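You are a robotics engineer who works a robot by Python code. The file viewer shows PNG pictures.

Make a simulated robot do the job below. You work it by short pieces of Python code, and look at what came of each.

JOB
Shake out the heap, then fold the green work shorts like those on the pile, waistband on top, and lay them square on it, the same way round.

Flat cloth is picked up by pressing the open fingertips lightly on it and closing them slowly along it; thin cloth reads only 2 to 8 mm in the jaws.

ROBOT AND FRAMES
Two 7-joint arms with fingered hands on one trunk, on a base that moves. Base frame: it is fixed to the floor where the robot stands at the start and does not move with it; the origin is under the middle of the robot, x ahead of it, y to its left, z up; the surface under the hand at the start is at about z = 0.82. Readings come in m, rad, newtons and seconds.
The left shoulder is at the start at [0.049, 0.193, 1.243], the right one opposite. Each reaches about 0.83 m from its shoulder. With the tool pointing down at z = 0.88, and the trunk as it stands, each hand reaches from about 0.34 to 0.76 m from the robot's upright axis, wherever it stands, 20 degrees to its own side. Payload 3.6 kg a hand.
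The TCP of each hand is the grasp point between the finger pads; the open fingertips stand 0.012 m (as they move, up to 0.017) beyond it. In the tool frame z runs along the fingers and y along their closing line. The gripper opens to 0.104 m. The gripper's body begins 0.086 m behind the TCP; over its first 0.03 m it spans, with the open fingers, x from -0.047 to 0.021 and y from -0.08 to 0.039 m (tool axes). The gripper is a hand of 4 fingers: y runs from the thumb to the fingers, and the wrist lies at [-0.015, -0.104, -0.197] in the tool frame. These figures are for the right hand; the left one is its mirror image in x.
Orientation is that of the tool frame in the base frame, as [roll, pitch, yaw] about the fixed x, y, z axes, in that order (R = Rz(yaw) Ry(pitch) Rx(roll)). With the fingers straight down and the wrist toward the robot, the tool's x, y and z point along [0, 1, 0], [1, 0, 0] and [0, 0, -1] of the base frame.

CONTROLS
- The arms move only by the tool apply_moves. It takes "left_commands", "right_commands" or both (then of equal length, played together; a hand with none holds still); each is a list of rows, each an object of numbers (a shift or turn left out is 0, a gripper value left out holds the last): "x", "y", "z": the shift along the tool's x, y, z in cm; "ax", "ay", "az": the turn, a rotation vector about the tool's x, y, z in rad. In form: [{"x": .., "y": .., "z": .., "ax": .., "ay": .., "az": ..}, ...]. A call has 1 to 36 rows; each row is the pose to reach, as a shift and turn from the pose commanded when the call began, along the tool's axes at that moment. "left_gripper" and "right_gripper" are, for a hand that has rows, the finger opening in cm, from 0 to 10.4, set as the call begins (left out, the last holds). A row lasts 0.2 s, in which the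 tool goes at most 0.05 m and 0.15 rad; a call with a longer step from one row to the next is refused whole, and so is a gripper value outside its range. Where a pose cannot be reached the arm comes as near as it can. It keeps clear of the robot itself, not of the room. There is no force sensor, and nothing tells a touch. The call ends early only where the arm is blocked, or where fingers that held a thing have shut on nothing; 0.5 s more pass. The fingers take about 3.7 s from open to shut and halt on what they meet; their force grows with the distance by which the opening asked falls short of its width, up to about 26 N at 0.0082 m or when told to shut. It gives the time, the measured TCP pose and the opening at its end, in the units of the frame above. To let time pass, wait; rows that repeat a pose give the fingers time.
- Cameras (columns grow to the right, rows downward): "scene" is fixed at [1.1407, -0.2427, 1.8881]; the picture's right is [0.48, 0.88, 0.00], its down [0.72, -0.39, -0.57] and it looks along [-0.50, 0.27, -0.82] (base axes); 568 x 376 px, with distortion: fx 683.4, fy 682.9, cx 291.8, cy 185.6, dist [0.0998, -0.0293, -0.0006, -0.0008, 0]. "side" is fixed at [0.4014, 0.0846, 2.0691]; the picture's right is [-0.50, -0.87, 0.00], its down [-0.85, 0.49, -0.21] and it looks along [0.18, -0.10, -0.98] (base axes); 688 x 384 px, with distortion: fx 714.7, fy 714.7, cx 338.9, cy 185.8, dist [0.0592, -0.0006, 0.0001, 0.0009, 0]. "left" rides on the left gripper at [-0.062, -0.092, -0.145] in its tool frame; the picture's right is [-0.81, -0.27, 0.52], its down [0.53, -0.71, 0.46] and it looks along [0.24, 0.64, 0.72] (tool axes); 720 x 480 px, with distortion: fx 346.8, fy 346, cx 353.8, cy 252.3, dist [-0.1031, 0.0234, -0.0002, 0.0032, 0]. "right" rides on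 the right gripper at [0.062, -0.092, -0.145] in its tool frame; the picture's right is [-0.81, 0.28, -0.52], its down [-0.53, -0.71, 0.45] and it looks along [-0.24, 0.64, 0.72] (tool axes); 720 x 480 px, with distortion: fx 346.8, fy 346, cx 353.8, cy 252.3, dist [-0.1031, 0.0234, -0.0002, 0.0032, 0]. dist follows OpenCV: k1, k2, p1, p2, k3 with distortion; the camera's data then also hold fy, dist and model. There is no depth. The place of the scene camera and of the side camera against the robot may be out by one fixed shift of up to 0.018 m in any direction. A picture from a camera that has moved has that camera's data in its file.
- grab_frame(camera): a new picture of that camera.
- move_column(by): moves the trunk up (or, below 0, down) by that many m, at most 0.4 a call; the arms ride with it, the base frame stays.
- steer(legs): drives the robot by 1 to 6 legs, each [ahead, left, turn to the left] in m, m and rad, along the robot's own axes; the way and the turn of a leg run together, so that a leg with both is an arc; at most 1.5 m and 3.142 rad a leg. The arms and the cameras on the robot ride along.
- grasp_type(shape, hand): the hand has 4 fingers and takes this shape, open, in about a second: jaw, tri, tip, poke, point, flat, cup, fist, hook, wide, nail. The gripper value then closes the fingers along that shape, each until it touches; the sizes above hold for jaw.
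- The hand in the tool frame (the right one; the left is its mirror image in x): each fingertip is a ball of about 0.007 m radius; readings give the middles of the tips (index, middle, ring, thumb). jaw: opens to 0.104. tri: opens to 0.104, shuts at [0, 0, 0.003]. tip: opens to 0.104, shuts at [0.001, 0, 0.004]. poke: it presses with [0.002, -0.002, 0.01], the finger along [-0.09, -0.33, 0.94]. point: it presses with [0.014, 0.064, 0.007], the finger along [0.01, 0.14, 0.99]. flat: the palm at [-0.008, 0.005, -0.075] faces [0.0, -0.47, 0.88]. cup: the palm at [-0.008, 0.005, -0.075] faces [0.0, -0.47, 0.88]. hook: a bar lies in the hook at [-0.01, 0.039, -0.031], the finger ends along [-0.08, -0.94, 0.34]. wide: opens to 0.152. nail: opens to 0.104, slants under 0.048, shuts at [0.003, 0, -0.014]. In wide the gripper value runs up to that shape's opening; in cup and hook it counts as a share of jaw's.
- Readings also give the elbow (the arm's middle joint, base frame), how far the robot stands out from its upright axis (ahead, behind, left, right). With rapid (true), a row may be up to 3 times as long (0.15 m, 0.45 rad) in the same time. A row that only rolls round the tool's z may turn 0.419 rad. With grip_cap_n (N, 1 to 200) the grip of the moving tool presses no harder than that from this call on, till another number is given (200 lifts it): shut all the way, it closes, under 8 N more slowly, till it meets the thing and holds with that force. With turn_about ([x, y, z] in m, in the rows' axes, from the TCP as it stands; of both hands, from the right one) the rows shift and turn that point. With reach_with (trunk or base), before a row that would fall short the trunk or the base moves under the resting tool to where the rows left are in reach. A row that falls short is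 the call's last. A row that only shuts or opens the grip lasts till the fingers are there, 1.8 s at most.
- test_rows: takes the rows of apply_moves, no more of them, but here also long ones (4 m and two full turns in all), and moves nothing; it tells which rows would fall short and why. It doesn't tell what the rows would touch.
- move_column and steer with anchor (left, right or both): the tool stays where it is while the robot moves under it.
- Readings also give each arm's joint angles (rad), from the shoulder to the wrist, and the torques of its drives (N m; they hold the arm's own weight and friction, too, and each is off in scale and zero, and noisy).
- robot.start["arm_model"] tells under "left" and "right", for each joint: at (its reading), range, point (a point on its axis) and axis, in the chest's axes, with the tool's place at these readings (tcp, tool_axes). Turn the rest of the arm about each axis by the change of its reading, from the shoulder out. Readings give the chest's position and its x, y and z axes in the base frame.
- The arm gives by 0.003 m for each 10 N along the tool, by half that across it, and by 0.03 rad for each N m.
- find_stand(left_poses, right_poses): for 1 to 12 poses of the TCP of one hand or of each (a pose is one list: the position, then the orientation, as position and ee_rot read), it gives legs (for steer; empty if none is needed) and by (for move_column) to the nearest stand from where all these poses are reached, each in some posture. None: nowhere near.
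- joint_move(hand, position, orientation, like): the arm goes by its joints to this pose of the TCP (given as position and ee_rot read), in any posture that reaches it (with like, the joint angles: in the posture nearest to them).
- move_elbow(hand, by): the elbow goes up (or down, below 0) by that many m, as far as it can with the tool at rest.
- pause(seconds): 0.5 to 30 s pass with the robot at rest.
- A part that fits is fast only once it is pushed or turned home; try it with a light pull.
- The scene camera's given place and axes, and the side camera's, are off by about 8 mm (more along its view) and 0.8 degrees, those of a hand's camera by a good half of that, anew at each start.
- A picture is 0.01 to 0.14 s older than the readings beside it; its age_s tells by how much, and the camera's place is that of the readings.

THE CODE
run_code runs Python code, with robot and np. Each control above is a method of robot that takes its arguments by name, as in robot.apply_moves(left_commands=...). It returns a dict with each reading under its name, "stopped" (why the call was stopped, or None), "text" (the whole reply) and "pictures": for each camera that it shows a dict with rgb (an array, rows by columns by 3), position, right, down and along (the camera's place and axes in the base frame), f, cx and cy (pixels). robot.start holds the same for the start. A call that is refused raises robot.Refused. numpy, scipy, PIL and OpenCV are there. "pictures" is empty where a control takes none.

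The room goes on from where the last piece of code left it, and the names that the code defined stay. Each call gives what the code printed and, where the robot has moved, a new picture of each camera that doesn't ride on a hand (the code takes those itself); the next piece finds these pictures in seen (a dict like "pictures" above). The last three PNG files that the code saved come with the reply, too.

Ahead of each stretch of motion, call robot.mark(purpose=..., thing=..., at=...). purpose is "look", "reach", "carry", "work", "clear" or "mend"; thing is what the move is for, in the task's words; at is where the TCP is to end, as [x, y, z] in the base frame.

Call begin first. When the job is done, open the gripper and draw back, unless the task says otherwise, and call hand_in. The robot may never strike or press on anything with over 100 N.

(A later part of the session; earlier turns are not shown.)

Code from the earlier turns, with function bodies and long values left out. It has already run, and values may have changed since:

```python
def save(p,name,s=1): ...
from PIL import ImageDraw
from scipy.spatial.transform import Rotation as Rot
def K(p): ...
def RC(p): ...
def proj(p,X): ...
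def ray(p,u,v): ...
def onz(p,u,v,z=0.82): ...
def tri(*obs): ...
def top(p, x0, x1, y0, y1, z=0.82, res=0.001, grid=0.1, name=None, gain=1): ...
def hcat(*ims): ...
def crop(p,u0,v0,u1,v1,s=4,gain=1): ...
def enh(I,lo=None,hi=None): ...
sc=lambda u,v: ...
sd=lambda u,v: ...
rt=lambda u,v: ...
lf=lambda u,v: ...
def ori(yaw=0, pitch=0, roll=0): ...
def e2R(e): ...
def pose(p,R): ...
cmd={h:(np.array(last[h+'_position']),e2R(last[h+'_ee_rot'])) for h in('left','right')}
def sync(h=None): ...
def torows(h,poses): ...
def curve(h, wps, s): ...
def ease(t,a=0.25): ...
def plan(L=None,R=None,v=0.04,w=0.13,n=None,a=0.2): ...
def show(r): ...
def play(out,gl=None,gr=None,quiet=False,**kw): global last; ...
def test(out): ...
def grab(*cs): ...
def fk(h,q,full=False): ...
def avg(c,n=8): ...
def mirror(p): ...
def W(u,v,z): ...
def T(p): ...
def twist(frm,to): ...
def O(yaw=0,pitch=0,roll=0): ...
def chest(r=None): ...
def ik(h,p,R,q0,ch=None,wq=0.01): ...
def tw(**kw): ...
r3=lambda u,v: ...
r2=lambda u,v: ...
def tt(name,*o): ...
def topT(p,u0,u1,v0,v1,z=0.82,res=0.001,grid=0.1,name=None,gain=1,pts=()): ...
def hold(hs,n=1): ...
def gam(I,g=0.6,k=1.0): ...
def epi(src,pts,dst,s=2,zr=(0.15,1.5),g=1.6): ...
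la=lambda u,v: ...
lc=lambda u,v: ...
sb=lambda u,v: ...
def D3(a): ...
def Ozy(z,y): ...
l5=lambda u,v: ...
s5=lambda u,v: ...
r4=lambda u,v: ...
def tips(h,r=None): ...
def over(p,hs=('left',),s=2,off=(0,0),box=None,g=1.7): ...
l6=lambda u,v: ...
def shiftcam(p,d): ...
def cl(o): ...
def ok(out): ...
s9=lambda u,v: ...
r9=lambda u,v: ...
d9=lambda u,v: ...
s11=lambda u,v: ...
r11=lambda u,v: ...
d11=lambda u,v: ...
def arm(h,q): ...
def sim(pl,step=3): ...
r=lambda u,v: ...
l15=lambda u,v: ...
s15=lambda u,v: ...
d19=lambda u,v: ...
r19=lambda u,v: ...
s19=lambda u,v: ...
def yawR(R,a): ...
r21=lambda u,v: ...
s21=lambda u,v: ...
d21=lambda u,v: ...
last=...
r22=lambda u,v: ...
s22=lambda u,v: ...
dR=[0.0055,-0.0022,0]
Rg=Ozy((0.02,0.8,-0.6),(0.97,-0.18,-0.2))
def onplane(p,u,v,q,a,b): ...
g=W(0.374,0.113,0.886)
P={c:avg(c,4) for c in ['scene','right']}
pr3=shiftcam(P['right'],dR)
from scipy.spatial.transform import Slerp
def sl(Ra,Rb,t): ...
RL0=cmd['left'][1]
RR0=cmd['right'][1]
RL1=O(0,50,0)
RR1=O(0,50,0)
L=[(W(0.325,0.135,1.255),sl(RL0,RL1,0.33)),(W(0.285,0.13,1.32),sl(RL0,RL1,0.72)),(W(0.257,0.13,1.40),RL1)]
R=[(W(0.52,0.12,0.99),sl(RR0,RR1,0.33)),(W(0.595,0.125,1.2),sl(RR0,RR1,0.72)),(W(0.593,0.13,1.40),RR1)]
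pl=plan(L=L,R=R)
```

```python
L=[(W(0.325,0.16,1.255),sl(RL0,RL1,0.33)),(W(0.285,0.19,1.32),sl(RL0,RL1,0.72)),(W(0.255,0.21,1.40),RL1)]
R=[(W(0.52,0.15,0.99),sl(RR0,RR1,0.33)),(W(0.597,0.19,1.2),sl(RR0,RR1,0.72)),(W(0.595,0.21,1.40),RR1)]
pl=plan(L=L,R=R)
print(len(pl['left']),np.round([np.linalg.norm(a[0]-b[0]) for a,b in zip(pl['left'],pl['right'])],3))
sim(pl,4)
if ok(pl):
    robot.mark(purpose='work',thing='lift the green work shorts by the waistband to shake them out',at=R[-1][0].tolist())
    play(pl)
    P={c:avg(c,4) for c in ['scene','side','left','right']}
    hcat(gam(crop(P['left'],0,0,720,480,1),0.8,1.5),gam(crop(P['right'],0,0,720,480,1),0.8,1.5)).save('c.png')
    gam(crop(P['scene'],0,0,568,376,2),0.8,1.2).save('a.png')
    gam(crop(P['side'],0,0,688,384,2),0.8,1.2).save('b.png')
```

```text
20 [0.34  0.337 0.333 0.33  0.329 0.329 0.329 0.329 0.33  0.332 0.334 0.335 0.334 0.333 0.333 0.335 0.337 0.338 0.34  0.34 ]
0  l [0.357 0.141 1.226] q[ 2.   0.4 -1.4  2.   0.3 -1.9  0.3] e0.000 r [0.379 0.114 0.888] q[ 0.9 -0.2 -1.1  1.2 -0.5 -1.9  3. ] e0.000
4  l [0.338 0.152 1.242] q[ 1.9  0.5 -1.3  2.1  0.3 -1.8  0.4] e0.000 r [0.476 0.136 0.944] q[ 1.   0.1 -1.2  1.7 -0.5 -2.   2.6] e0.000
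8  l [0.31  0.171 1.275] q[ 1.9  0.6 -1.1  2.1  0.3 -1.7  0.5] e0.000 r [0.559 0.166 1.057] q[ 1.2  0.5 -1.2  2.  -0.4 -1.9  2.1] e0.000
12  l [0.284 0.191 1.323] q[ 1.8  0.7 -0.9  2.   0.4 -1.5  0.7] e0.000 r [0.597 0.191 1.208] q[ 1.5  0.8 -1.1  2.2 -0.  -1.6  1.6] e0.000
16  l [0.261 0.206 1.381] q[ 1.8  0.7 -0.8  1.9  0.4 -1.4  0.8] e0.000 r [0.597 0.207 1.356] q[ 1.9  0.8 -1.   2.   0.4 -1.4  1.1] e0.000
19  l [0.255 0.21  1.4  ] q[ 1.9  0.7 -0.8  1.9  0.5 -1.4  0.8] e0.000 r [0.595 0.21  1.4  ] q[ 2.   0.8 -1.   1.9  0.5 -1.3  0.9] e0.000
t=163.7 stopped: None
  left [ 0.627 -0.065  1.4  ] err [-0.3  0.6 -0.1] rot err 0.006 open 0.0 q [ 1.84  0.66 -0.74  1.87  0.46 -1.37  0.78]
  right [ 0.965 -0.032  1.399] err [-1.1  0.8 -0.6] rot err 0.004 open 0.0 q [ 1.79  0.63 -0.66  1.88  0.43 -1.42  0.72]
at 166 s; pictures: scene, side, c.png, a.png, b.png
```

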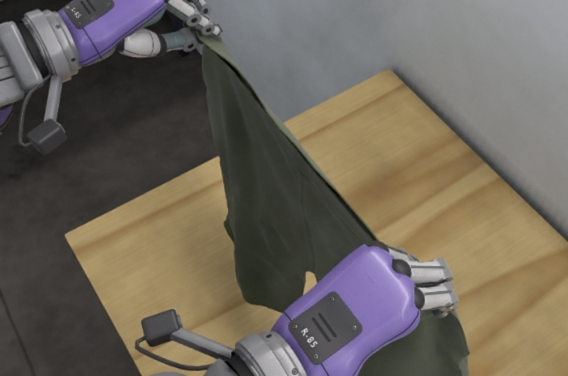

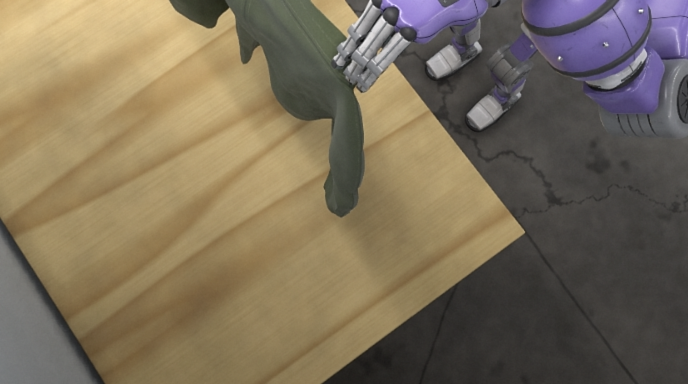

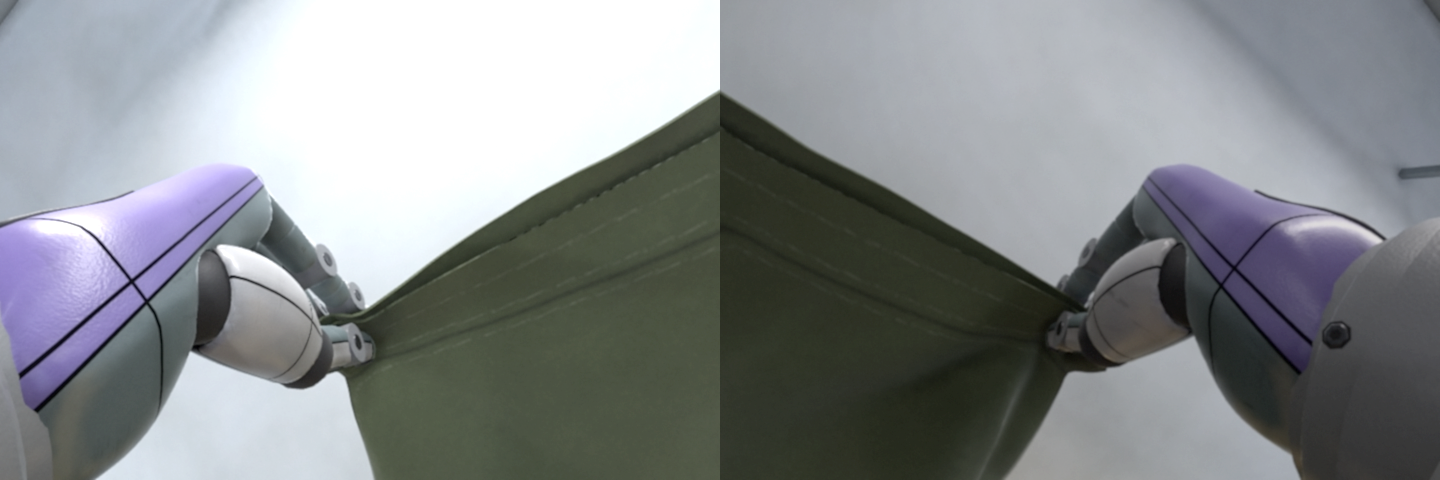

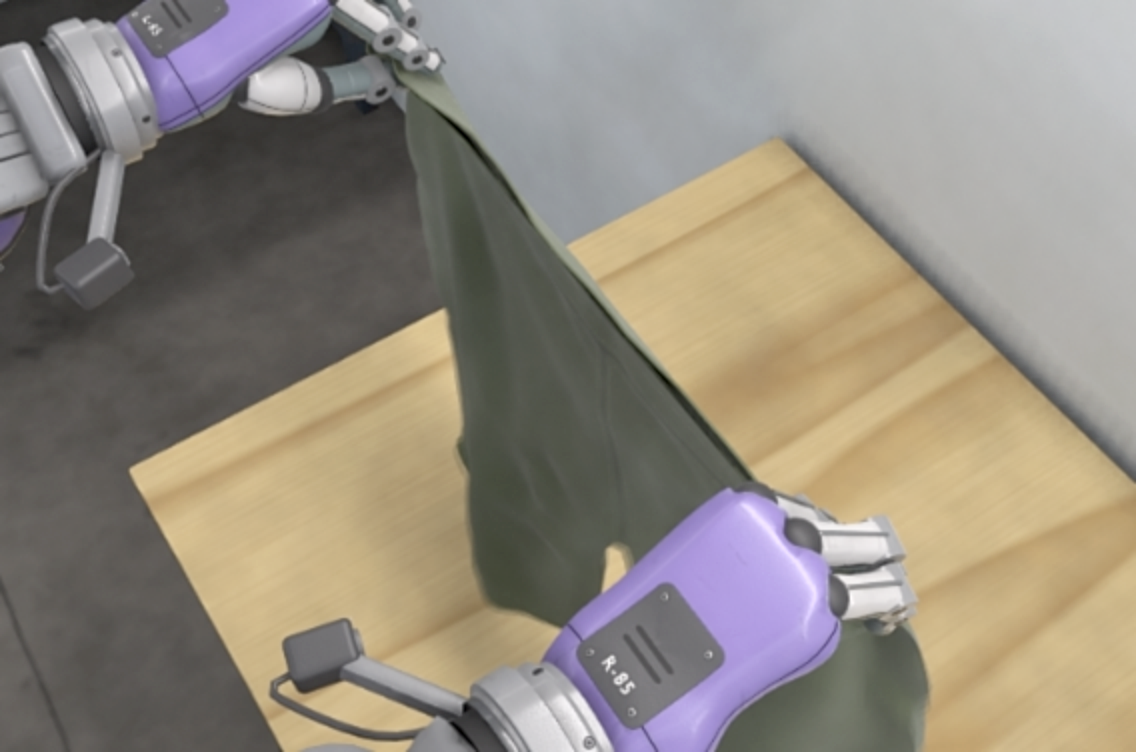

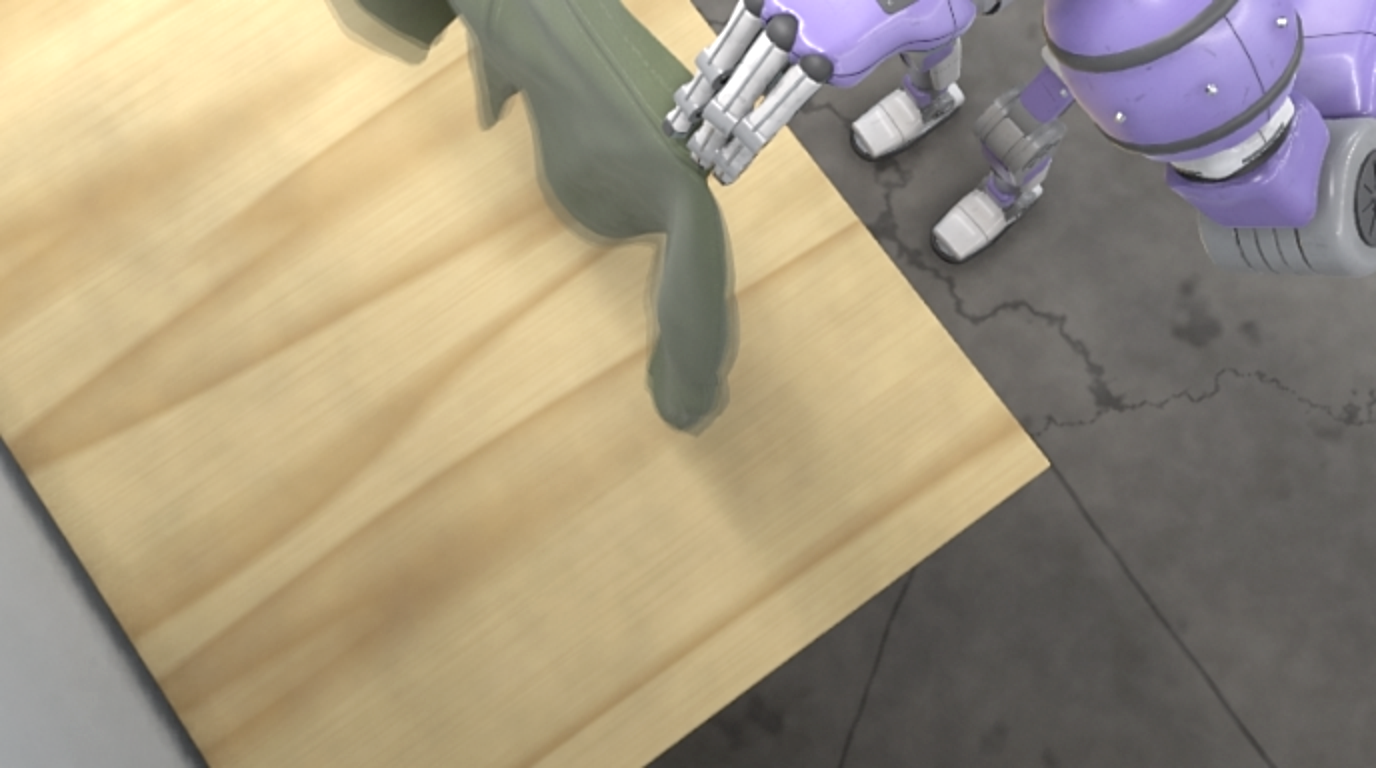

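```python
def two(v,z,pitch,uc=0.425,hw=0.17): return (W(uc-hw,v,z),O(0,pitch,0)),(W(uc+hw,v,z),O(0,pitch,0))
A=two(0.24,1.505,62); B=two(0.195,1.38,42); M=two(0.21,1.40,50)
seq=[A,A,B,B,A,A,B,B,A,A,M,M]
pl={'left':[s[0] for s in seq],'right':[s[1] for s in seq]}
if ok(pl):
    robot.mark(purpose='work',thing='shake out the green work shorts',at=M[1][0].tolist())
    play(pl,rapid=True)
    P={c:avg(c,1) for c in ['scene','side','left','right']}
    hcat(gam(crop(P['left'],0,0,720,480,1),0.8,1.5),gam(crop(P['right'],0,0,720,480,1),0.8,1.5)).save('c.png')
    print(last['text'])
```

```text
t=172.2 stopped: None
  left [ 0.627 -0.065  1.4  ] err [-0.2  0.5 -0.3] rot err 0.006 open 0.0 q [ 1.85  0.67 -0.75  1.88  0.46 -1.37  0.78]
  right [ 0.966 -0.032  1.399] err [-0.5  1.1 -0.5] rot err 0.005 open 0.0 q [ 1.8   0.64 -0.67  1.88  0.43 -1.41  0.74]
clock: 172.2
left_position: [0.6275, -0.065, 1.3997]
left_ee_rot: [2.264, -0.001, -3.048]
left_opening: 0.0
left_shape: jaw
left_fingertips: [[-0.0071, 0.0041, 0.0056], [0.0126, -0.0002, 0.0042], [0.0268, 0.0001, 0.0008], [-0.0004, -0.0082, 0.0034]]
left_joint angles: [1.848, 0.668, -0.749, 1.876, 0.461, -1.374, 0.784]
left_joint torques: [13.86, 0.83, 7.83, -1.68, -1.22, 0.16, -0.03]
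left_elbow: [0.456, -0.393, 1.244]
right_position: [0.9656, -0.0318, 1.3995]
right_ee_rot: [2.265, -0.001, -3.048]
right_opening: 0.0
right_shape: jaw
right_fingertips: [[0.0068, 0.0042, 0.0043], [-0.0145, 0.0033, 0.0041], [-0.0272, -0.0011, -0.0002], [-0.0007, -0.0066, 0.0026]]
right_joint angles: [1.803, 0.642, -0.674, 1.883, 0.433, -1.412, 0.735]
right_joint torques: [16.26, 0.99, 6.06, -0.03, -1.21, 0.57, -0.08]
right_elbow: [1.187, -0.3131, 1.234]
left joints allow a turn about the tool's z of: [2.793, -1.047]
right joints allow a turn about the tool's z of: [1.047, -3.316]
trunk travel left (down, up): [-0.47, 0.066]
robot x, y, heading: [0.858, -0.6602, 1.677]
stands out: [0.63, 0.26, 0.45, 0.44]
chest position: [0.8528, -0.6297, 1.2505]
chest axes: [[-0.0974, 0.9318, -0.3497], [-0.9946, -0.1039, 0.0001], [-0.0363, 0.3478, 0.9369]]
at 173 s; pictures: scene, side, c.png
```

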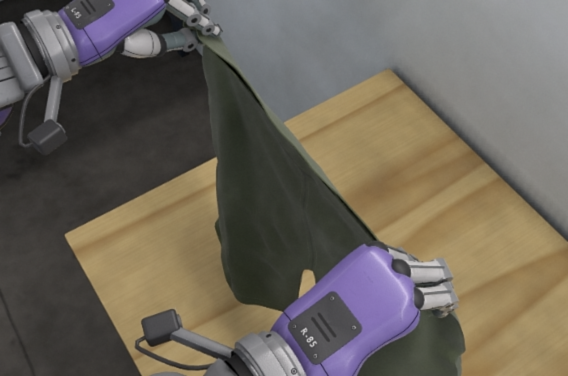

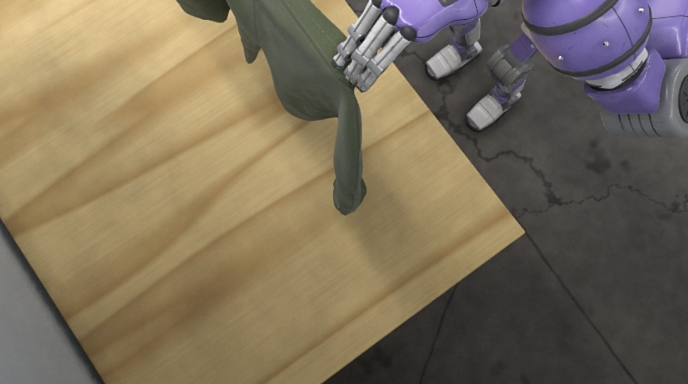

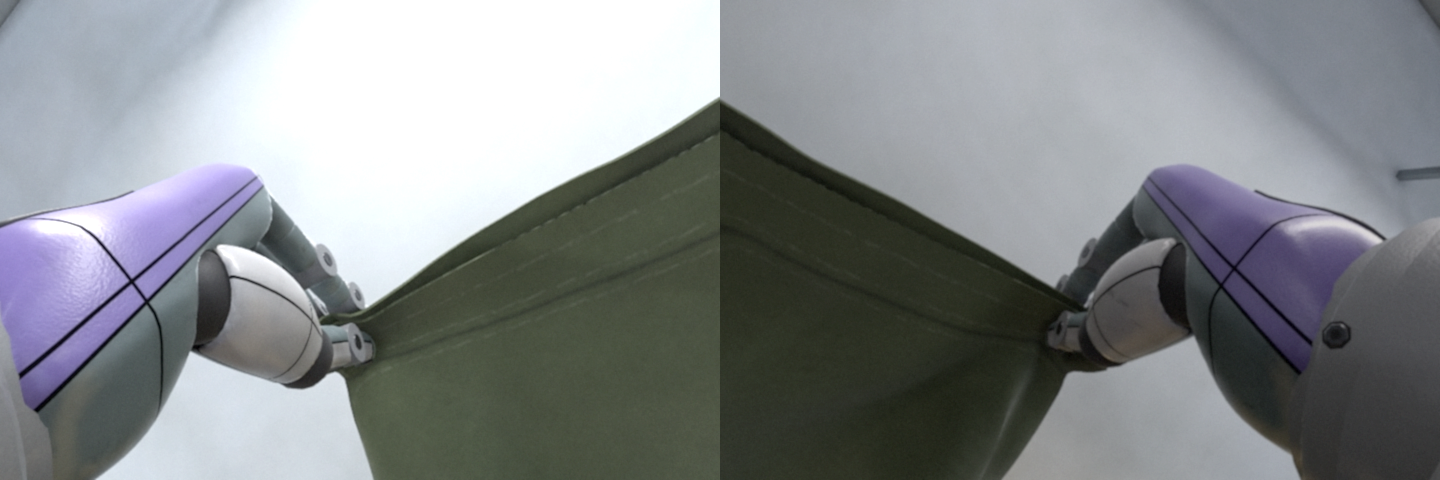

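```python
P={c:avg(c,4) for c in ['scene','side']}
gam(crop(P['side'],150,0,420,240,4),0.7,1.4).save('a.png')
gam(crop(P['scene'],180,0,500,376,3),0.6,1.5).save('b.png')
for px in [(346,213),(365,195),(335,115),(300,118),(278,100),(250,62),(225,20),(180,5)]:
    print(px,T(onz(P['side'],*px,0.95)))
for px in [(215,222),(228,290),(250,303),(280,311),(306,270),(465,360)]:
    print('scene',px,T(onz(P['scene'],*px,0.95)),T(onz(P['scene'],*px,1.1)))
```

```text
(346, 213) [0.195 0.26  0.95 ]
(365, 195) [0.201 0.218 0.95 ]
(335, 115) [0.337 0.18  0.95 ]
(300, 118) [0.366 0.23  0.95 ]
(278, 100) [0.413 0.242 0.95 ]
(250, 62) [0.494 0.242 0.95 ]
(225, 20) [0.58  0.235 0.95 ]
(180, 5) [0.645 0.281 0.95 ]
scene (215, 222) [0.201 0.205 0.95 ] [0.288 0.169 1.1  ]
scene (228, 290) [0.316 0.16  0.95 ] [0.385 0.132 1.1  ]
scene (250, 303) [0.352 0.176 0.95 ] [0.415 0.146 1.1  ]
scene (280, 311) [0.388 0.206 0.95 ] [0.445 0.171 1.1  ]
scene (306, 270) [0.354 0.277 0.95 ] [0.417 0.23  1.1  ]
scene (465, 360) [0.594 0.382 0.95 ] [0.619 0.319 1.1  ]
at 177 s; pictures: a.png, b.png
```

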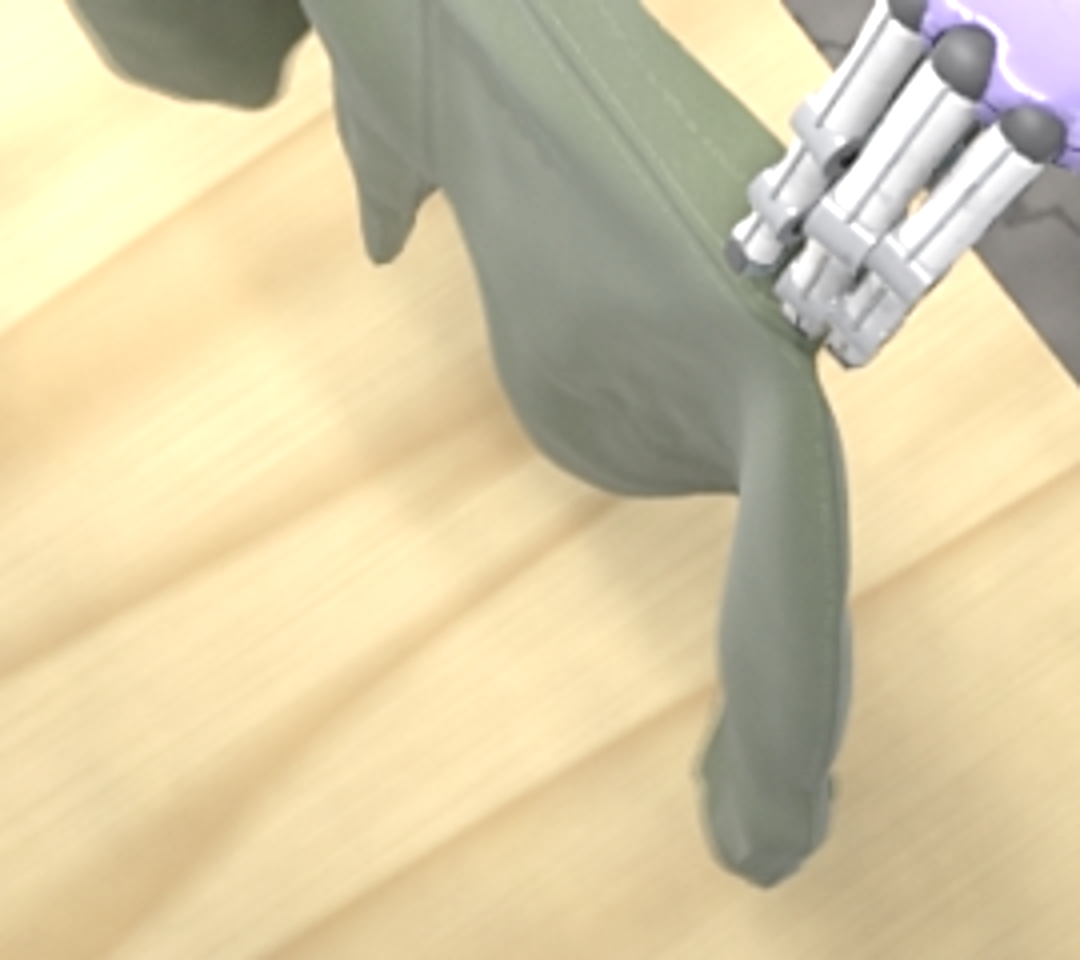

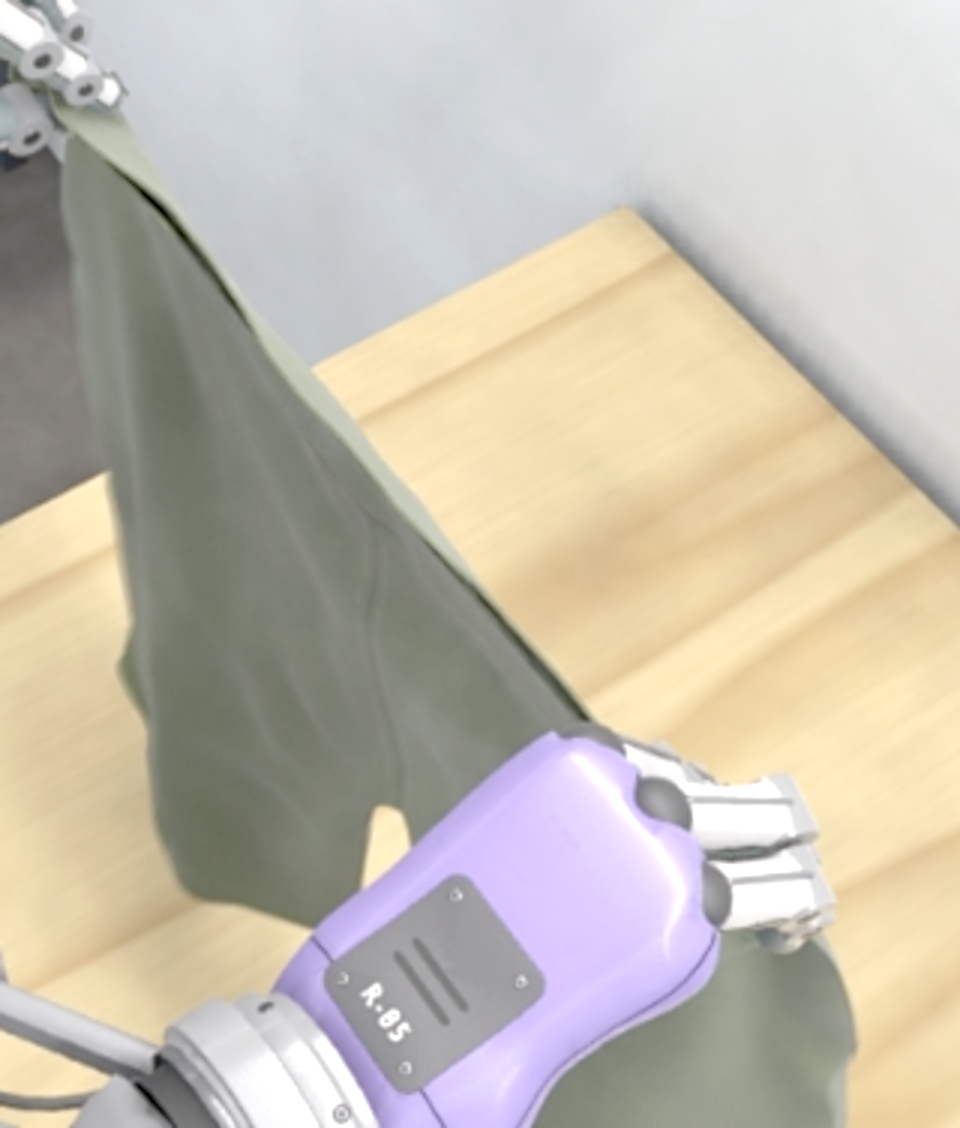

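```python
for ahead in (0.68,0.72,0.75):
    for pit in (-15,0,10):
        a=two(-0.404+0.54,1.05,30); b=two(-0.404+ahead,0.842,pit)
        pl=plan(L=[a[0],b[0]],R=[a[1],b[1]])
        N=len(pl['left']); idx=np.unique(np.linspace(0,N-1,min(N,36)).round().astype(int))
        r=robot.test_rows(**{h+'_commands':torows(h,[ps[i] for i in idx]) for h,ps in pl.items()})
        print(ahead,pit,r['text'][:330].replace('\n',' | '))
```

```text
0.68 -15 left hand would fall short: row 20 (row 20: the arm is stretched; short by 0.006 m and 0.017 rad; the last pose is in reach with the trunk moved by -0.15 m; with reach_with the robot looks for a place from which the rows are in reach) | right hand would fall short: row 20 (row 20: the arm is stretched; short by 0.004 m and 0.017 r
0.68 0 every row is in reach | left fingertips at the last pose, as now bent (base frame): [[0.627, 0.005, 0.837], [0.608, -0.001, 0.838], [0.594, -0.002, 0.841], [0.621, -0.008, 0.839]] | right fingertips at the last pose, as now bent (base frame): [[0.953, 0.037, 0.837], [0.973, 0.038, 0.838], [0.987, 0.035, 0.842], [0.961, 0.026, 0.839]
0.68 10 every row is in reach | left fingertips at the last pose, as now bent (base frame): [[0.627, 0.006, 0.837], [0.608, 0.0, 0.838], [0.594, -0.002, 0.841], [0.621, -0.007, 0.837]] | right fingertips at the last pose, as now bent (base frame): [[0.953, 0.037, 0.837], [0.973, 0.038, 0.838], [0.987, 0.035, 0.841], [0.961, 0.027, 0.837]]
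0.72 -15 left hand would fall short: row 18, 19, 20 (row 18: the arm is stretched; short by 0.009 m and 0.017 rad; the last pose is in reach with the trunk moved by -0.1 m; with reach_with the robot looks for a place from which the rows are in reach) | right hand would fall short: row 18, 19, 20 (row 18: the arm is stretched; short by 0.00
0.72 0 every row is in reach | left fingertips at the last pose, as now bent (base frame): [[0.623, 0.045, 0.836], [0.604, 0.039, 0.837], [0.59, 0.038, 0.84], [0.618, 0.032, 0.838]] | right fingertips at the last pose, as now bent (base frame): [[0.949, 0.076, 0.837], [0.969, 0.077, 0.838], [0.984, 0.075, 0.842], [0.957, 0.066, 0.839]]
0.72 10 every row is in reach | left fingertips at the last pose, as now bent (base frame): [[0.623, 0.046, 0.837], [0.604, 0.04, 0.837], [0.59, 0.038, 0.84], [0.618, 0.033, 0.837]] | right fingertips at the last pose, as now bent (base frame): [[0.949, 0.077, 0.837], [0.969, 0.078, 0.838], [0.984, 0.075, 0.841], [0.957, 0.067, 0.837]]
0.75 -15 left hand would fall short: row 18, 19, 20, 21 (row 18: the arm is stretched; short by 0.004 m and 0.0 rad; the last pose is in reach with the trunk moved by -0.25 m; with reach_with the robot looks for a place from which the rows are in reach) | right hand would fall short: row 19, 20, 21 (row 19: the arm is stretched; short by 0
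0.75 0 left hand would fall short: row 20, 21 (row 20: the arm is stretched; short by 0.019 m and 0.017 rad; the last pose is in reach with the trunk moved by -0.05 m; with reach_with the robot looks for a place from which the rows are in reach) | right hand would fall short: row 20, 21 (row 20: the arm is stretched; short by 0.017 m and
0.75 10 left hand would fall short: row 21 (row 21: the arm is stretched; short by 0.006 m and 0.0 rad; the last pose is in reach with the trunk moved by -0.1 m; with reach_with the robot looks for a place from which the rows are in reach) | right hand would fall short: row 21 (row 21: the arm is stretched; short by 0.003 m and 0.0 rad; t
at 181 s; pictures: scene, side
```

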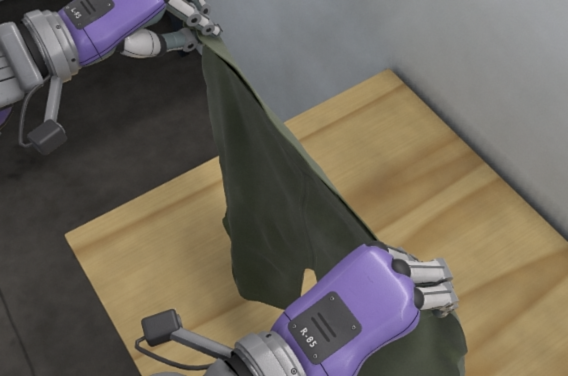

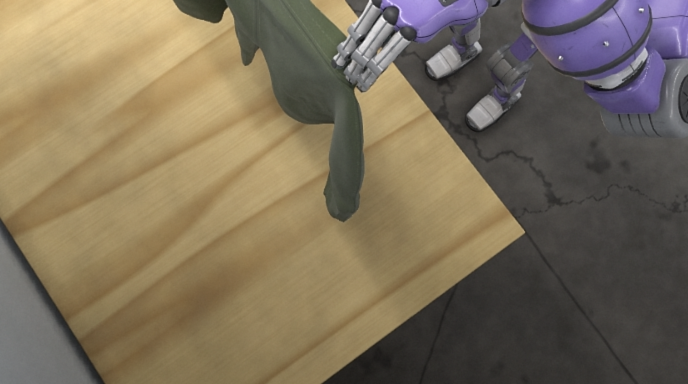

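```python
sp=robot.start['pictures']; print(sp.keys())
pics=[(k_,v_) for k_,v_ in list(globals().items()) if isinstance(v_,dict) and 'rgb' in v_ and 'position' in v_]
for k_,v_ in list(globals().items()):
    if isinstance(v_,dict):
        for kk,vv in v_.items():
            if isinstance(vv,dict) and 'rgb' in vv and 'position' in vv: pics.append((k_+'.'+str(kk),vv))
pics+= [('start.'+k_,v_) for k_,v_ in sp.items()]
tg=np.array([W(0.35,-0.95,0.0),W(0.35,-0.95,0.8),W(-0.3,-0.5,0.0)])
for k_,v_ in pics:
    uv=proj(v_,tg); H_,W_=v_['rgb'].shape[:2]
    vis=(uv[:,0]>0)&(uv[:,0]<W_)&(uv[:,1]>0)&(uv[:,1]<H_)
    if vis.any(): print(k_,vis,uv.round())
print(W)
```

```text
dict_keys(['scene', 'right', 'left', 'side'])
sm [False False  True] [[670. 280.]
 [855.  99.]
 [428. 166.]]
seen.side [ True False  True] [[ 633.    1.]
 [ 803. -190.]
 [ 660.  257.]]
P.side [ True False  True] [[ 633.    1.]
 [ 803. -190.]
 [ 660.  257.]]
S0.right [ True  True False] [[434. 435.]
 [631. 411.]
 [304. 617.]]
S0.side [ True False  True] [[ 633.    1.]
 [ 803. -190.]
 [ 660.  257.]]
Q.side [ True False  True] [[ 633.    1.]
 [ 803. -190.]
 [ 660.  257.]]
Q5.side [ True False  True] [[ 633.    1.]
 [ 803. -190.]
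 [ 660.  257.]]
Q6.side [ True False  True] [[ 633.    1.]
 [ 803. -190.]
 [ 660.  257.]]
Q8.side [ True False  True] [[ 633.    1.]
 [ 803. -190.]
 [ 660.  257.]]
Q9.side [ True False  True] [[ 633.    1.]
 [ 803. -190.]
 [ 660.  257.]]
Q10.side [ True False  True] [[ 633.    1.]
 [ 803. -190.]
 [ 660.  257.]]
Q11.side [ True False  True] [[ 633.    1.]
 [ 803. -190.]
 [ 660.  257.]]
Q14.side [ True False  True] [[ 633.    1.]
 [ 803. -190.]
 [ 660.  257.]]
Q15.side [ True False  True] [[ 633.    1.]
 [ 803. -190.]
 [ 660.  257.]]
Q18.side [ True False  True] [[ 633.    1.]
 [ 803. -190.]
 [ 660.  257.]]
Q19.side [ True False  True] [[ 633.    1.]
 [ 803. -190.]
 [ 660.  257.]]
Q20.side [ True False  True] [[ 633.    1.]
 [ 803. -190.]
 [ 660.  257.]]
Q21.side [ True False  True] [[ 633.    1.]
 [ 803. -190.]
 [ 660.  257.]]
Q22.side [ True False  True] [[ 633.    1.]
 [ 803. -190.]
 [ 660.  257.]]
sp.right [ True  True False] [[434. 435.]
 [631. 411.]
 [304. 617.]]
sp.side [ True False  True] [[ 633.    1.]
 [ 803. -190.]
 [ 660.  257.]]
start.right [ True  True False] [[434. 435.]
 [631. 411.]
 [304. 617.]]
start.side [ True False  True] [[ 633.    1.]
 [ 803. -190.]
 [ 660.  257.]]
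<function W at 0x7fa9102bb9c0>
at 181 s; pictures: none, as the robot has not moved
```

```python
ims=[]
for c in ('right','left'):
    I=gam(crop(sp[c],0,0,720,480,1),0.7,1.3); D=ImageDraw.Draw(I)
    for x in [W(0.33,-0.6,0),W(0.33,-0.9,0),W(0.33,-1.1,0),W(0,-0.9,0),W(0.8,-0.9,0),W(1.1,-0.4,0)]:
        u,v=proj(sp[c],x)[0]; D.ellipse([u-3,v-3,u+3,v+3],outline='red'); D.text((u+4,v),str(T(x)[:2].round(2)),fill='red')
    ims.append(I)
hcat(*ims).save('a.png')
print({k_:v_ for k_,v_ in robot.start.items() if k_ not in('pictures','arm_model','text')})
```

```text
{'stopped': None, 'clock': 0.0, 'left_position': [0.5113, 0.2771, 1.0923], 'left_ee_rot': [-3.14, 0.0, 1.571], 'left_opening': 0.1036, 'left_shape': 'jaw', 'left_fingertips': [[-0.0058, 0.0578, 0.0029], [0.0112, 0.0589, 0.0037], [0.0279, 0.0597, -0.0003], [0.0005, -0.0589, 0.003]], 'left_joint angles': [1.066, 0.567, -0.072, 1.998, 0.62, -1.95, 0.304], 'left_joint torques': [11.12, 4.76, 3.72, 1.58, -0.04, 0.29, 0.11], 'left_elbow': [0.243, 0.359, 1.061], 'right_position': [0.4547, -0.2041, 1.1025], 'right_ee_rot': [-3.142, 0.0, 1.571], 'right_opening': 0.1037, 'right_shape': 'jaw', 'right_fingertips': [[0.0055, 0.0579, 0.0029], [-0.0115, 0.059, 0.0041], [-0.0282, 0.0586, 0.0007], [0.0003, -0.0589, 0.0023]], 'right_joint angles': [1.389, 0.979, -0.71, 2.269, -2.145, 1.737, -2.175], 'right_joint torques': [11.13, 3.19, 5.89, 0.82, -0.6, -0.47, -0.02], 'right_elbow': [0.224, -0.441, 1.164], 'trunk travel left (down, up)': [-0.469, 0.067], 'robot x, y, heading': [-0.0007, 0.0009, -0.002], 'stands out': [0.59, 0.26, 0.43, 0.52], 'chest position': [0.0307, -0.0, 1.2497], 'chest axes': [[0.9363, 0.0, -0.3512], [0.0, 1.0, 0.0], [0.3512, 0.0, 0.9363]]}
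at 181 s; pictures: a.png
```

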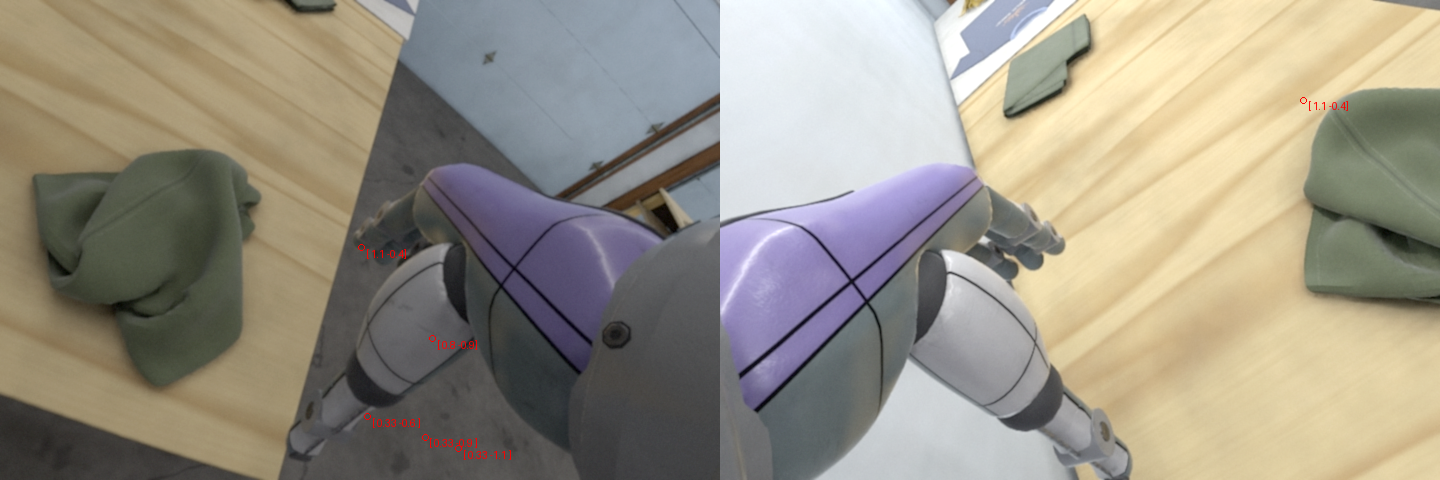

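```python
def basepose(u,v,hd): 
    b=W(u,v,0); return [b[0],b[1],hd]
HDG=1.677
def go(u,v,hd=HDG,**kw):
    global last
    leg=twist(last['robot x, y, heading'],basepose(u,v,hd)); print('leg',np.round(leg,3))
    last=robot.steer(legs=[leg],**kw); sync(); 
    b=last['robot x, y, heading']; print(last['stopped'],'base',T([b[0],b[1],0]),b[2],'L',T(cmd['left'][0]),'R',T(cmd['right'][0]))
# preview of the arm path in the robot's own frame (from the present stand)
a=two(-0.404+0.50,1.36,50); b=two(-0.404+0.485,1.2,42); c=two(-0.404+0.50,1.0,30)
pl=plan(L=[a[0],b[0],c[0]],R=[a[1],b[1],c[1]]); sim(pl,4); good=ok(pl); print(good)
if good:
    robot.mark(purpose='carry',thing='green work shorts, to hang them in front of the table edge for laying out',at=W(0.50,-0.105,1.0).tolist())
    go(0.33,-0.605)
    a=two(-0.105,1.36,50,0.33,0.172); b=two(-0.12,1.2,42,0.33,0.172); c=two(-0.105,1.0,30,0.33,0.172)
    pl=plan(L=[a[0],b[0],c[0]],R=[a[1],b[1],c[1]])
    if ok(pl): play(pl)
```

```text
0  l [0.255 0.202 1.4  ] q[ 1.8  0.7 -0.7  1.9  0.5 -1.4  0.8] e0.000 r [0.595 0.202 1.4  ] q[ 1.8  0.7 -0.7  1.9  0.4 -1.4  0.7] e0.000
4  l [0.255 0.095 1.356] q[ 1.8  0.8 -0.7  2.4  0.5 -1.7  1. ] e0.000 r [0.595 0.095 1.356] q[ 1.7  0.8 -0.6  2.4  0.5 -1.7  0.9] e0.000
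8  l [0.255 0.081 1.203] q[ 1.3  0.9 -0.6  2.5  0.3 -1.6  1. ] e0.012 r [0.595 0.081 1.203] q[ 1.2  0.9 -0.6  2.5  0.3 -1.6  1. ] e0.015
12  l [0.255 0.089 1.053] q[ 0.9  0.9 -0.8  2.4  0.  -1.3  1.2] e0.000 r [0.595 0.089 1.053] q[ 0.8  0.9 -0.7  2.4  0.  -1.3  1.1] e0.000
15  l [0.255 0.096 1.   ] q[ 0.9  0.9 -0.9  2.3 -0.1 -1.2  1.2] e0.000 r [0.595 0.096 1.   ] q[ 0.8  0.9 -0.8  2.3 -0.1 -1.3  1.1] e0.000
left hand would fall short: row 8, 9, 10, 11, 12 (row 8: joint 4 at its end (1 is at the shoulder); short by 0.012 m and 0.0 rad; another posture of the arm reaches the last pose; with reach_with the robot looks for a place from which the rows are in reach)
right hand would fall short: row 8, 9, 10, 11, 12, 13 (row 8: joint 4 at its end (1 is at the shoulder); short by 0.023 m and 0.017 rad; another posture of the arm reaches the last pose; with reach_with the robot looks for a place from which the rows are in reach)
left fingertips at the last pose, as now bent (base frame): [[0.644, -0.172, 
False
at 182 s; pictures: scene, side
```

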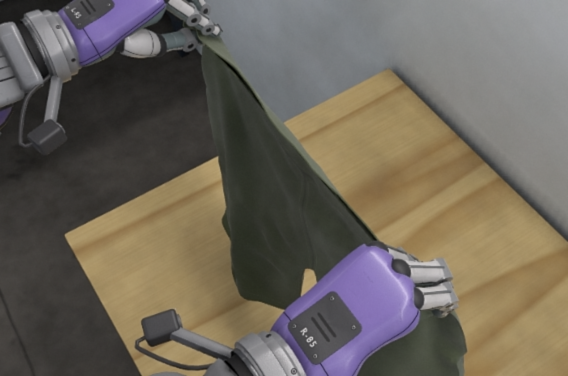

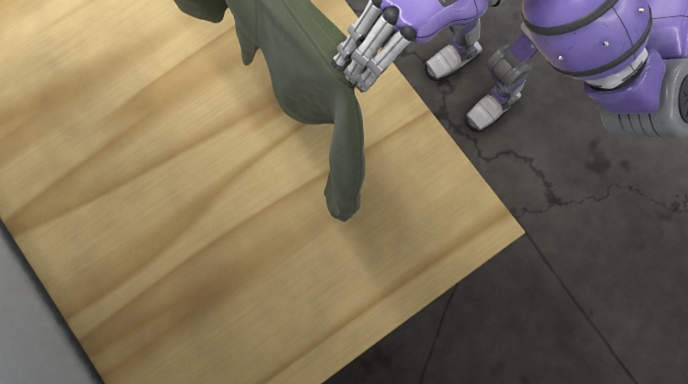

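```python
a=two(-0.404+0.55,1.34,46); b=two(-0.404+0.535,1.2,38); c=two(-0.404+0.535,1.0,28)
pl=plan(L=[a[0],b[0],c[0]],R=[a[1],b[1],c[1]]); good=ok(pl); print(good)
if good:
    robot.mark(purpose='carry',thing='green work shorts, to hang them in front of the table edge for laying out',at=W(0.50,-0.115,1.0).tolist())
    go(0.33,-0.65)
    vb=T(last['robot x, y, heading'][:2]+[0])[1]
    a=two(vb+0.55,1.34,46,0.33,0.172); b=two(vb+0.535,1.2,38,0.33,0.172); c=two(vb+0.535,1.0,28,0.33,0.172)
    pl=plan(L=[a[0],b[0],c[0]],R=[a[1],b[1],c[1]])
    if ok(pl): play(pl)
    P={c:avg(c,1) for c in ['left','right']}
    hcat(gam(crop(P['left'],0,0,720,480,1),0.8,1.5),gam(crop(P['right'],0,0,720,480,1),0.8,1.5)).save('c.png')
```

```text
True
leg [-0.245  0.1    0.   ]
None base [ 0.328 -0.652  0.   ] 1.671 L [ 0.158 -0.034  1.4  ] R [ 0.498 -0.034  1.399]
t=187.7 stopped: None
  left [ 0.563 -0.402  1.002] err [ 0.9 -1.3  1.7] rot err 0.011 open 0.0 q [ 1.04  0.92 -0.98  2.22  0.04 -1.21  1.21]
  right [ 0.904 -0.368  1.   ] err [-1.2 -0.7  0.3] rot err 0.006 open 0.0 q [ 0.95  0.91 -0.86  2.22  0.05 -1.21  1.14]
at 188 s; pictures: scene, side, c.png
```

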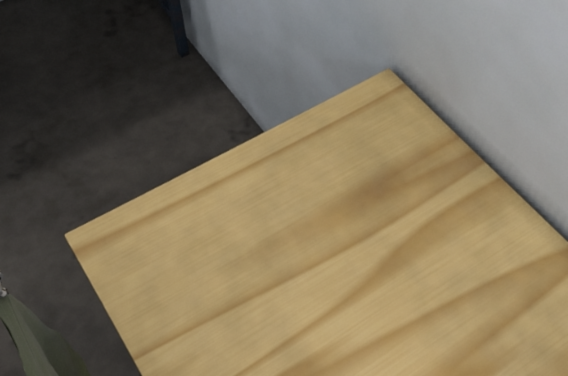

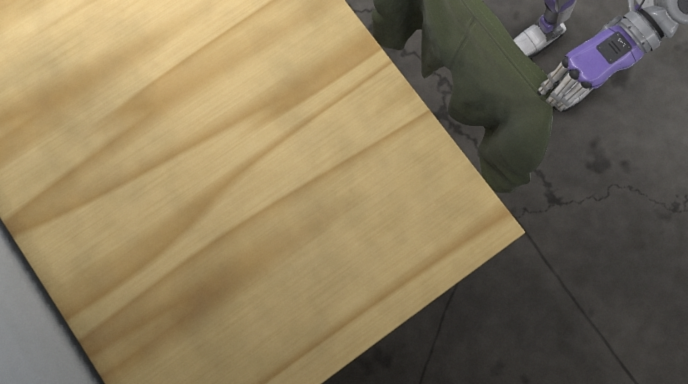

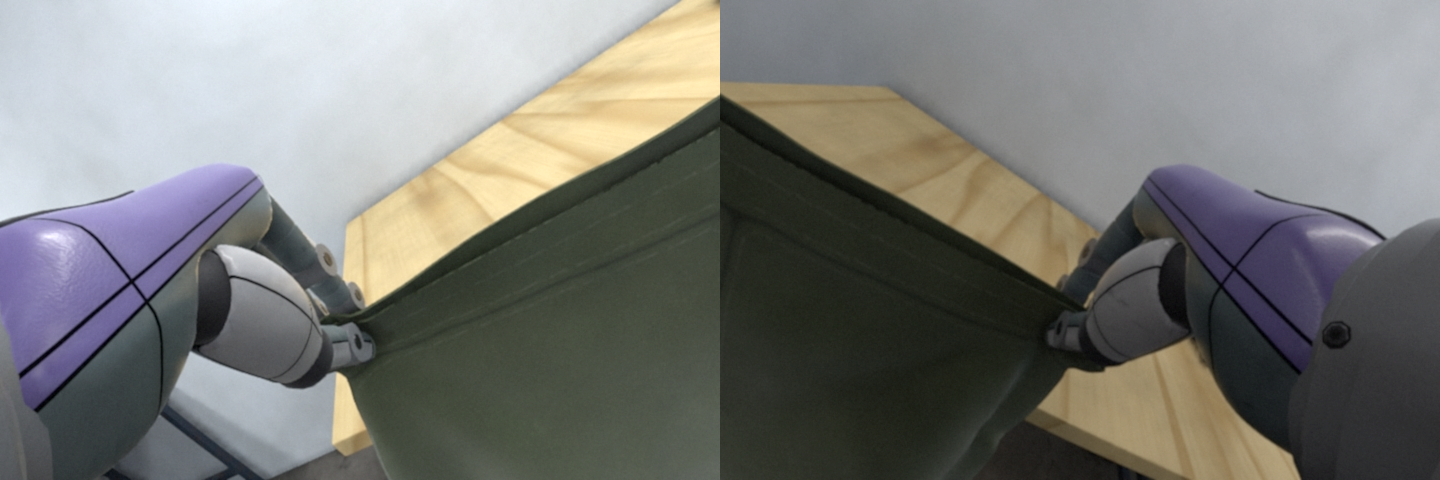

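```python
robot.mark(purpose='carry',thing='green work shorts, drawn over the edge and laid flat on the table',at=W(0.502,0.495,0.842).tolist())
go(0.33,-0.225)
print(last['text'][:200])
vb=T(last['robot x, y, heading'][:2]+[0])[1]
a=two(vb+0.64,0.915,14,0.33,0.173); b=two(vb+0.72,0.846,0,0.33,0.173)
pl=plan(L=[a[0],b[0]],R=[a[1],b[1]],v=0.03)
if last['stopped'] is None and ok(pl): play(pl)
P={c:avg(c,3) for c in ['scene','side','left','right']}
hcat(gam(crop(P['left'],0,0,720,480,1),0.8,1.5),gam(crop(P['right'],0,0,720,480,1),0.8,1.5)).save('c.png')
hcat(topT(P['side'],-0.05,0.75,-0.1,0.7,0.825,0.0012),topT(P['scene'],-0.05,0.75,-0.1,0.7,0.825,0.0012)).save('a.png')
```

```text
leg [ 0.427 -0.005  0.006]
None base [ 0.33  -0.233  0.   ] 1.675 L [0.161 0.3   1.002] R [0.503 0.301 1.001]
clock: 190.8
left_position: [0.5252, 0.0151, 1.0022]
left_ee_rot: [2.642, 0.002, -3.048]
left_opening: 0.0
left_shape: jaw
left_fingertips: [[-0.0071, 0.0041, 0.0056], [0.0126, -0.0002, 0.0042], [0.02
t=193.7 stopped: None
  left [0.505 0.202 0.845] err [ 1.4  0.6 -0.6] rot err 0.005 open 0.0 q [ 1.5   0.13 -1.04  0.36  0.83 -0.7   0.26]
  right [0.846 0.235 0.845] err [-2.2  0.5 -1.1] rot err 0.008 open 0.0 q [ 1.47  0.17 -0.95  0.43  0.75 -0.74  0.28]
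at 194 s; pictures: scene, side, c.png, a.png
```

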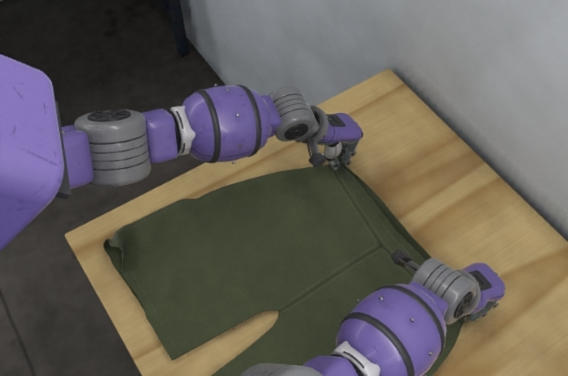

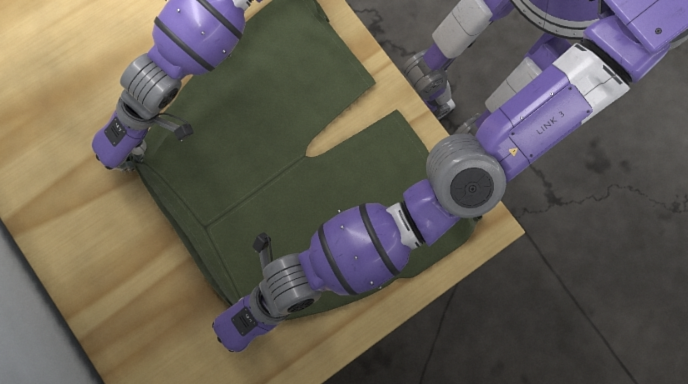

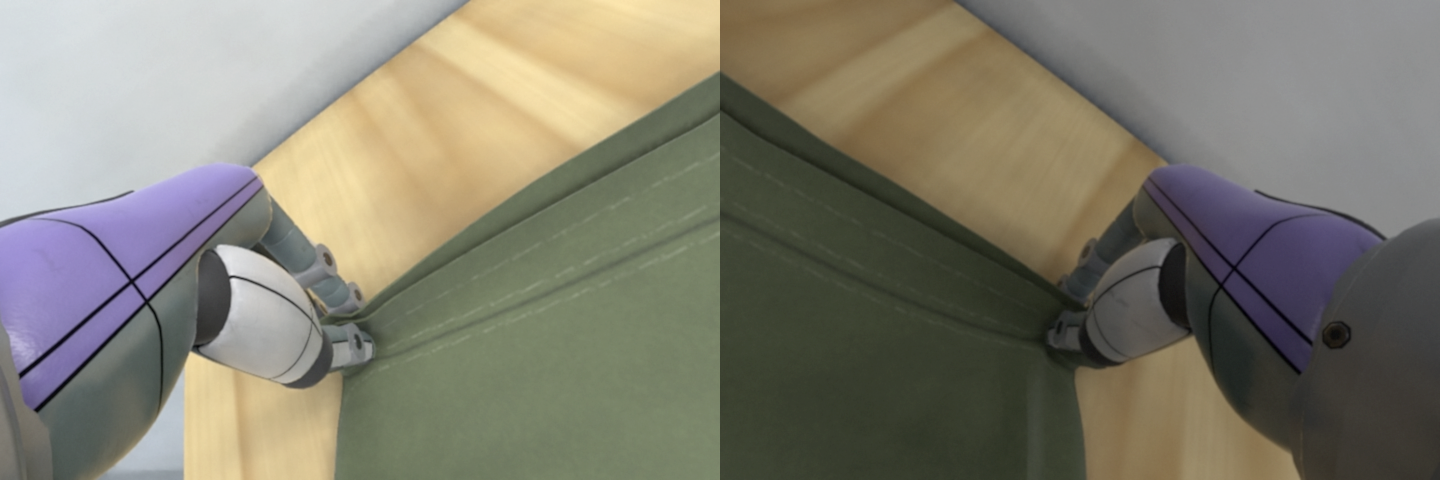

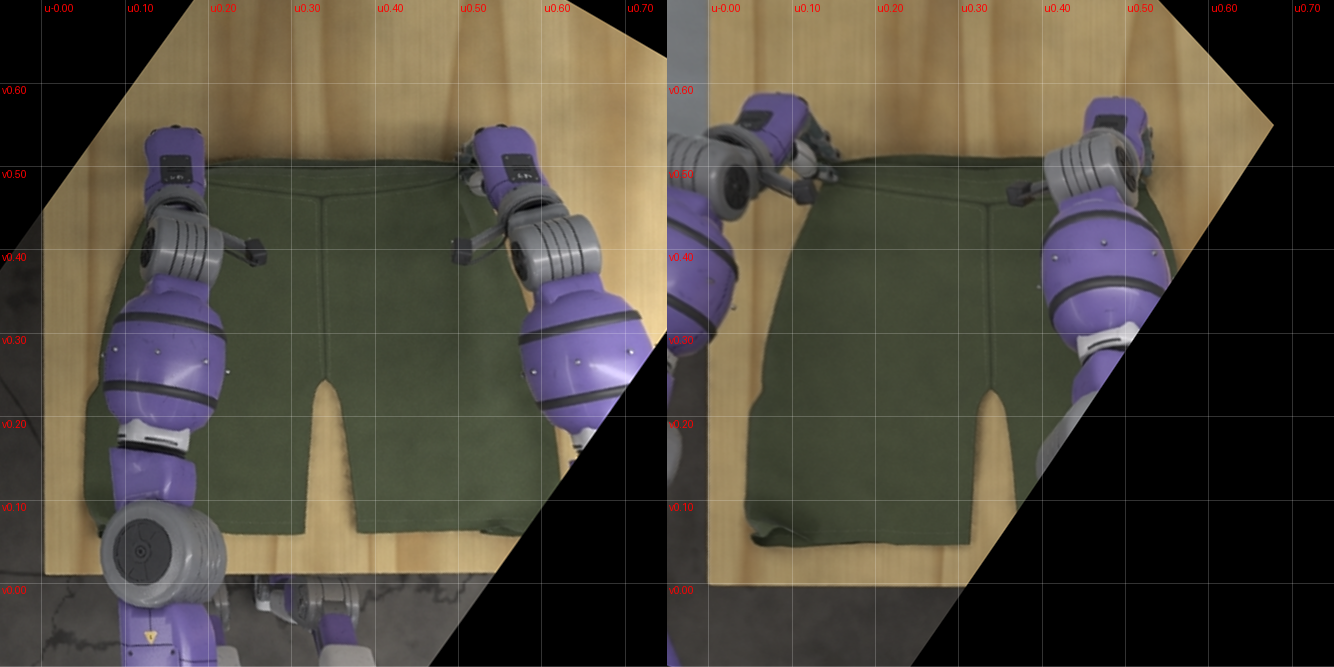

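```python
robot.mark(purpose='clear',thing='green work shorts',at=W(0.53,0.33,1.06).tolist())
play(hold(['left','right'],1),gl=4.5,gr=4.5,quiet=True)
print(last['left_opening'],last['right_opening'])
a=two(vb+0.722,0.89,3,0.33,0.175); b=two(vb+0.66,0.99,12,0.33,0.19); c=two(vb+0.56,1.05,15,0.33,0.2)
pl=plan(L=[a[0],b[0],c[0]],R=[a[1],b[1],c[1]],v=0.04)
if ok(pl): play(pl)
P={c:avg(c,3) for c in ['scene','side','left','right']}
hcat(gam(crop(P['left'],0,0,720,480,1),0.8,1.5),gam(crop(P['right'],0,0,720,480,1),0.8,1.5)).save('c.png')
hcat(topT(P['side'],-0.05,0.75,-0.1,0.7,0.825,0.0012),topT(P['scene'],-0.05,0.75,-0.1,0.7,0.825,0.0012)).save('a.png')
```

```text
0.0458 0.0445
t=197.7 stopped: None
  left [0.491 0.04  1.049] err [-0.7  1.2 -1.2] rot err 0.004 open 0.0452 q [ 1.36  0.94 -0.98  2.06  0.58 -1.3   1.  ]
  right [0.889 0.079 1.049] err [-0.9  1.5 -0.7] rot err 0.002 open 0.0445 q [ 1.28  0.93 -0.87  2.07  0.57 -1.33  0.95]
at 198 s; pictures: scene, side, c.png, a.png
```

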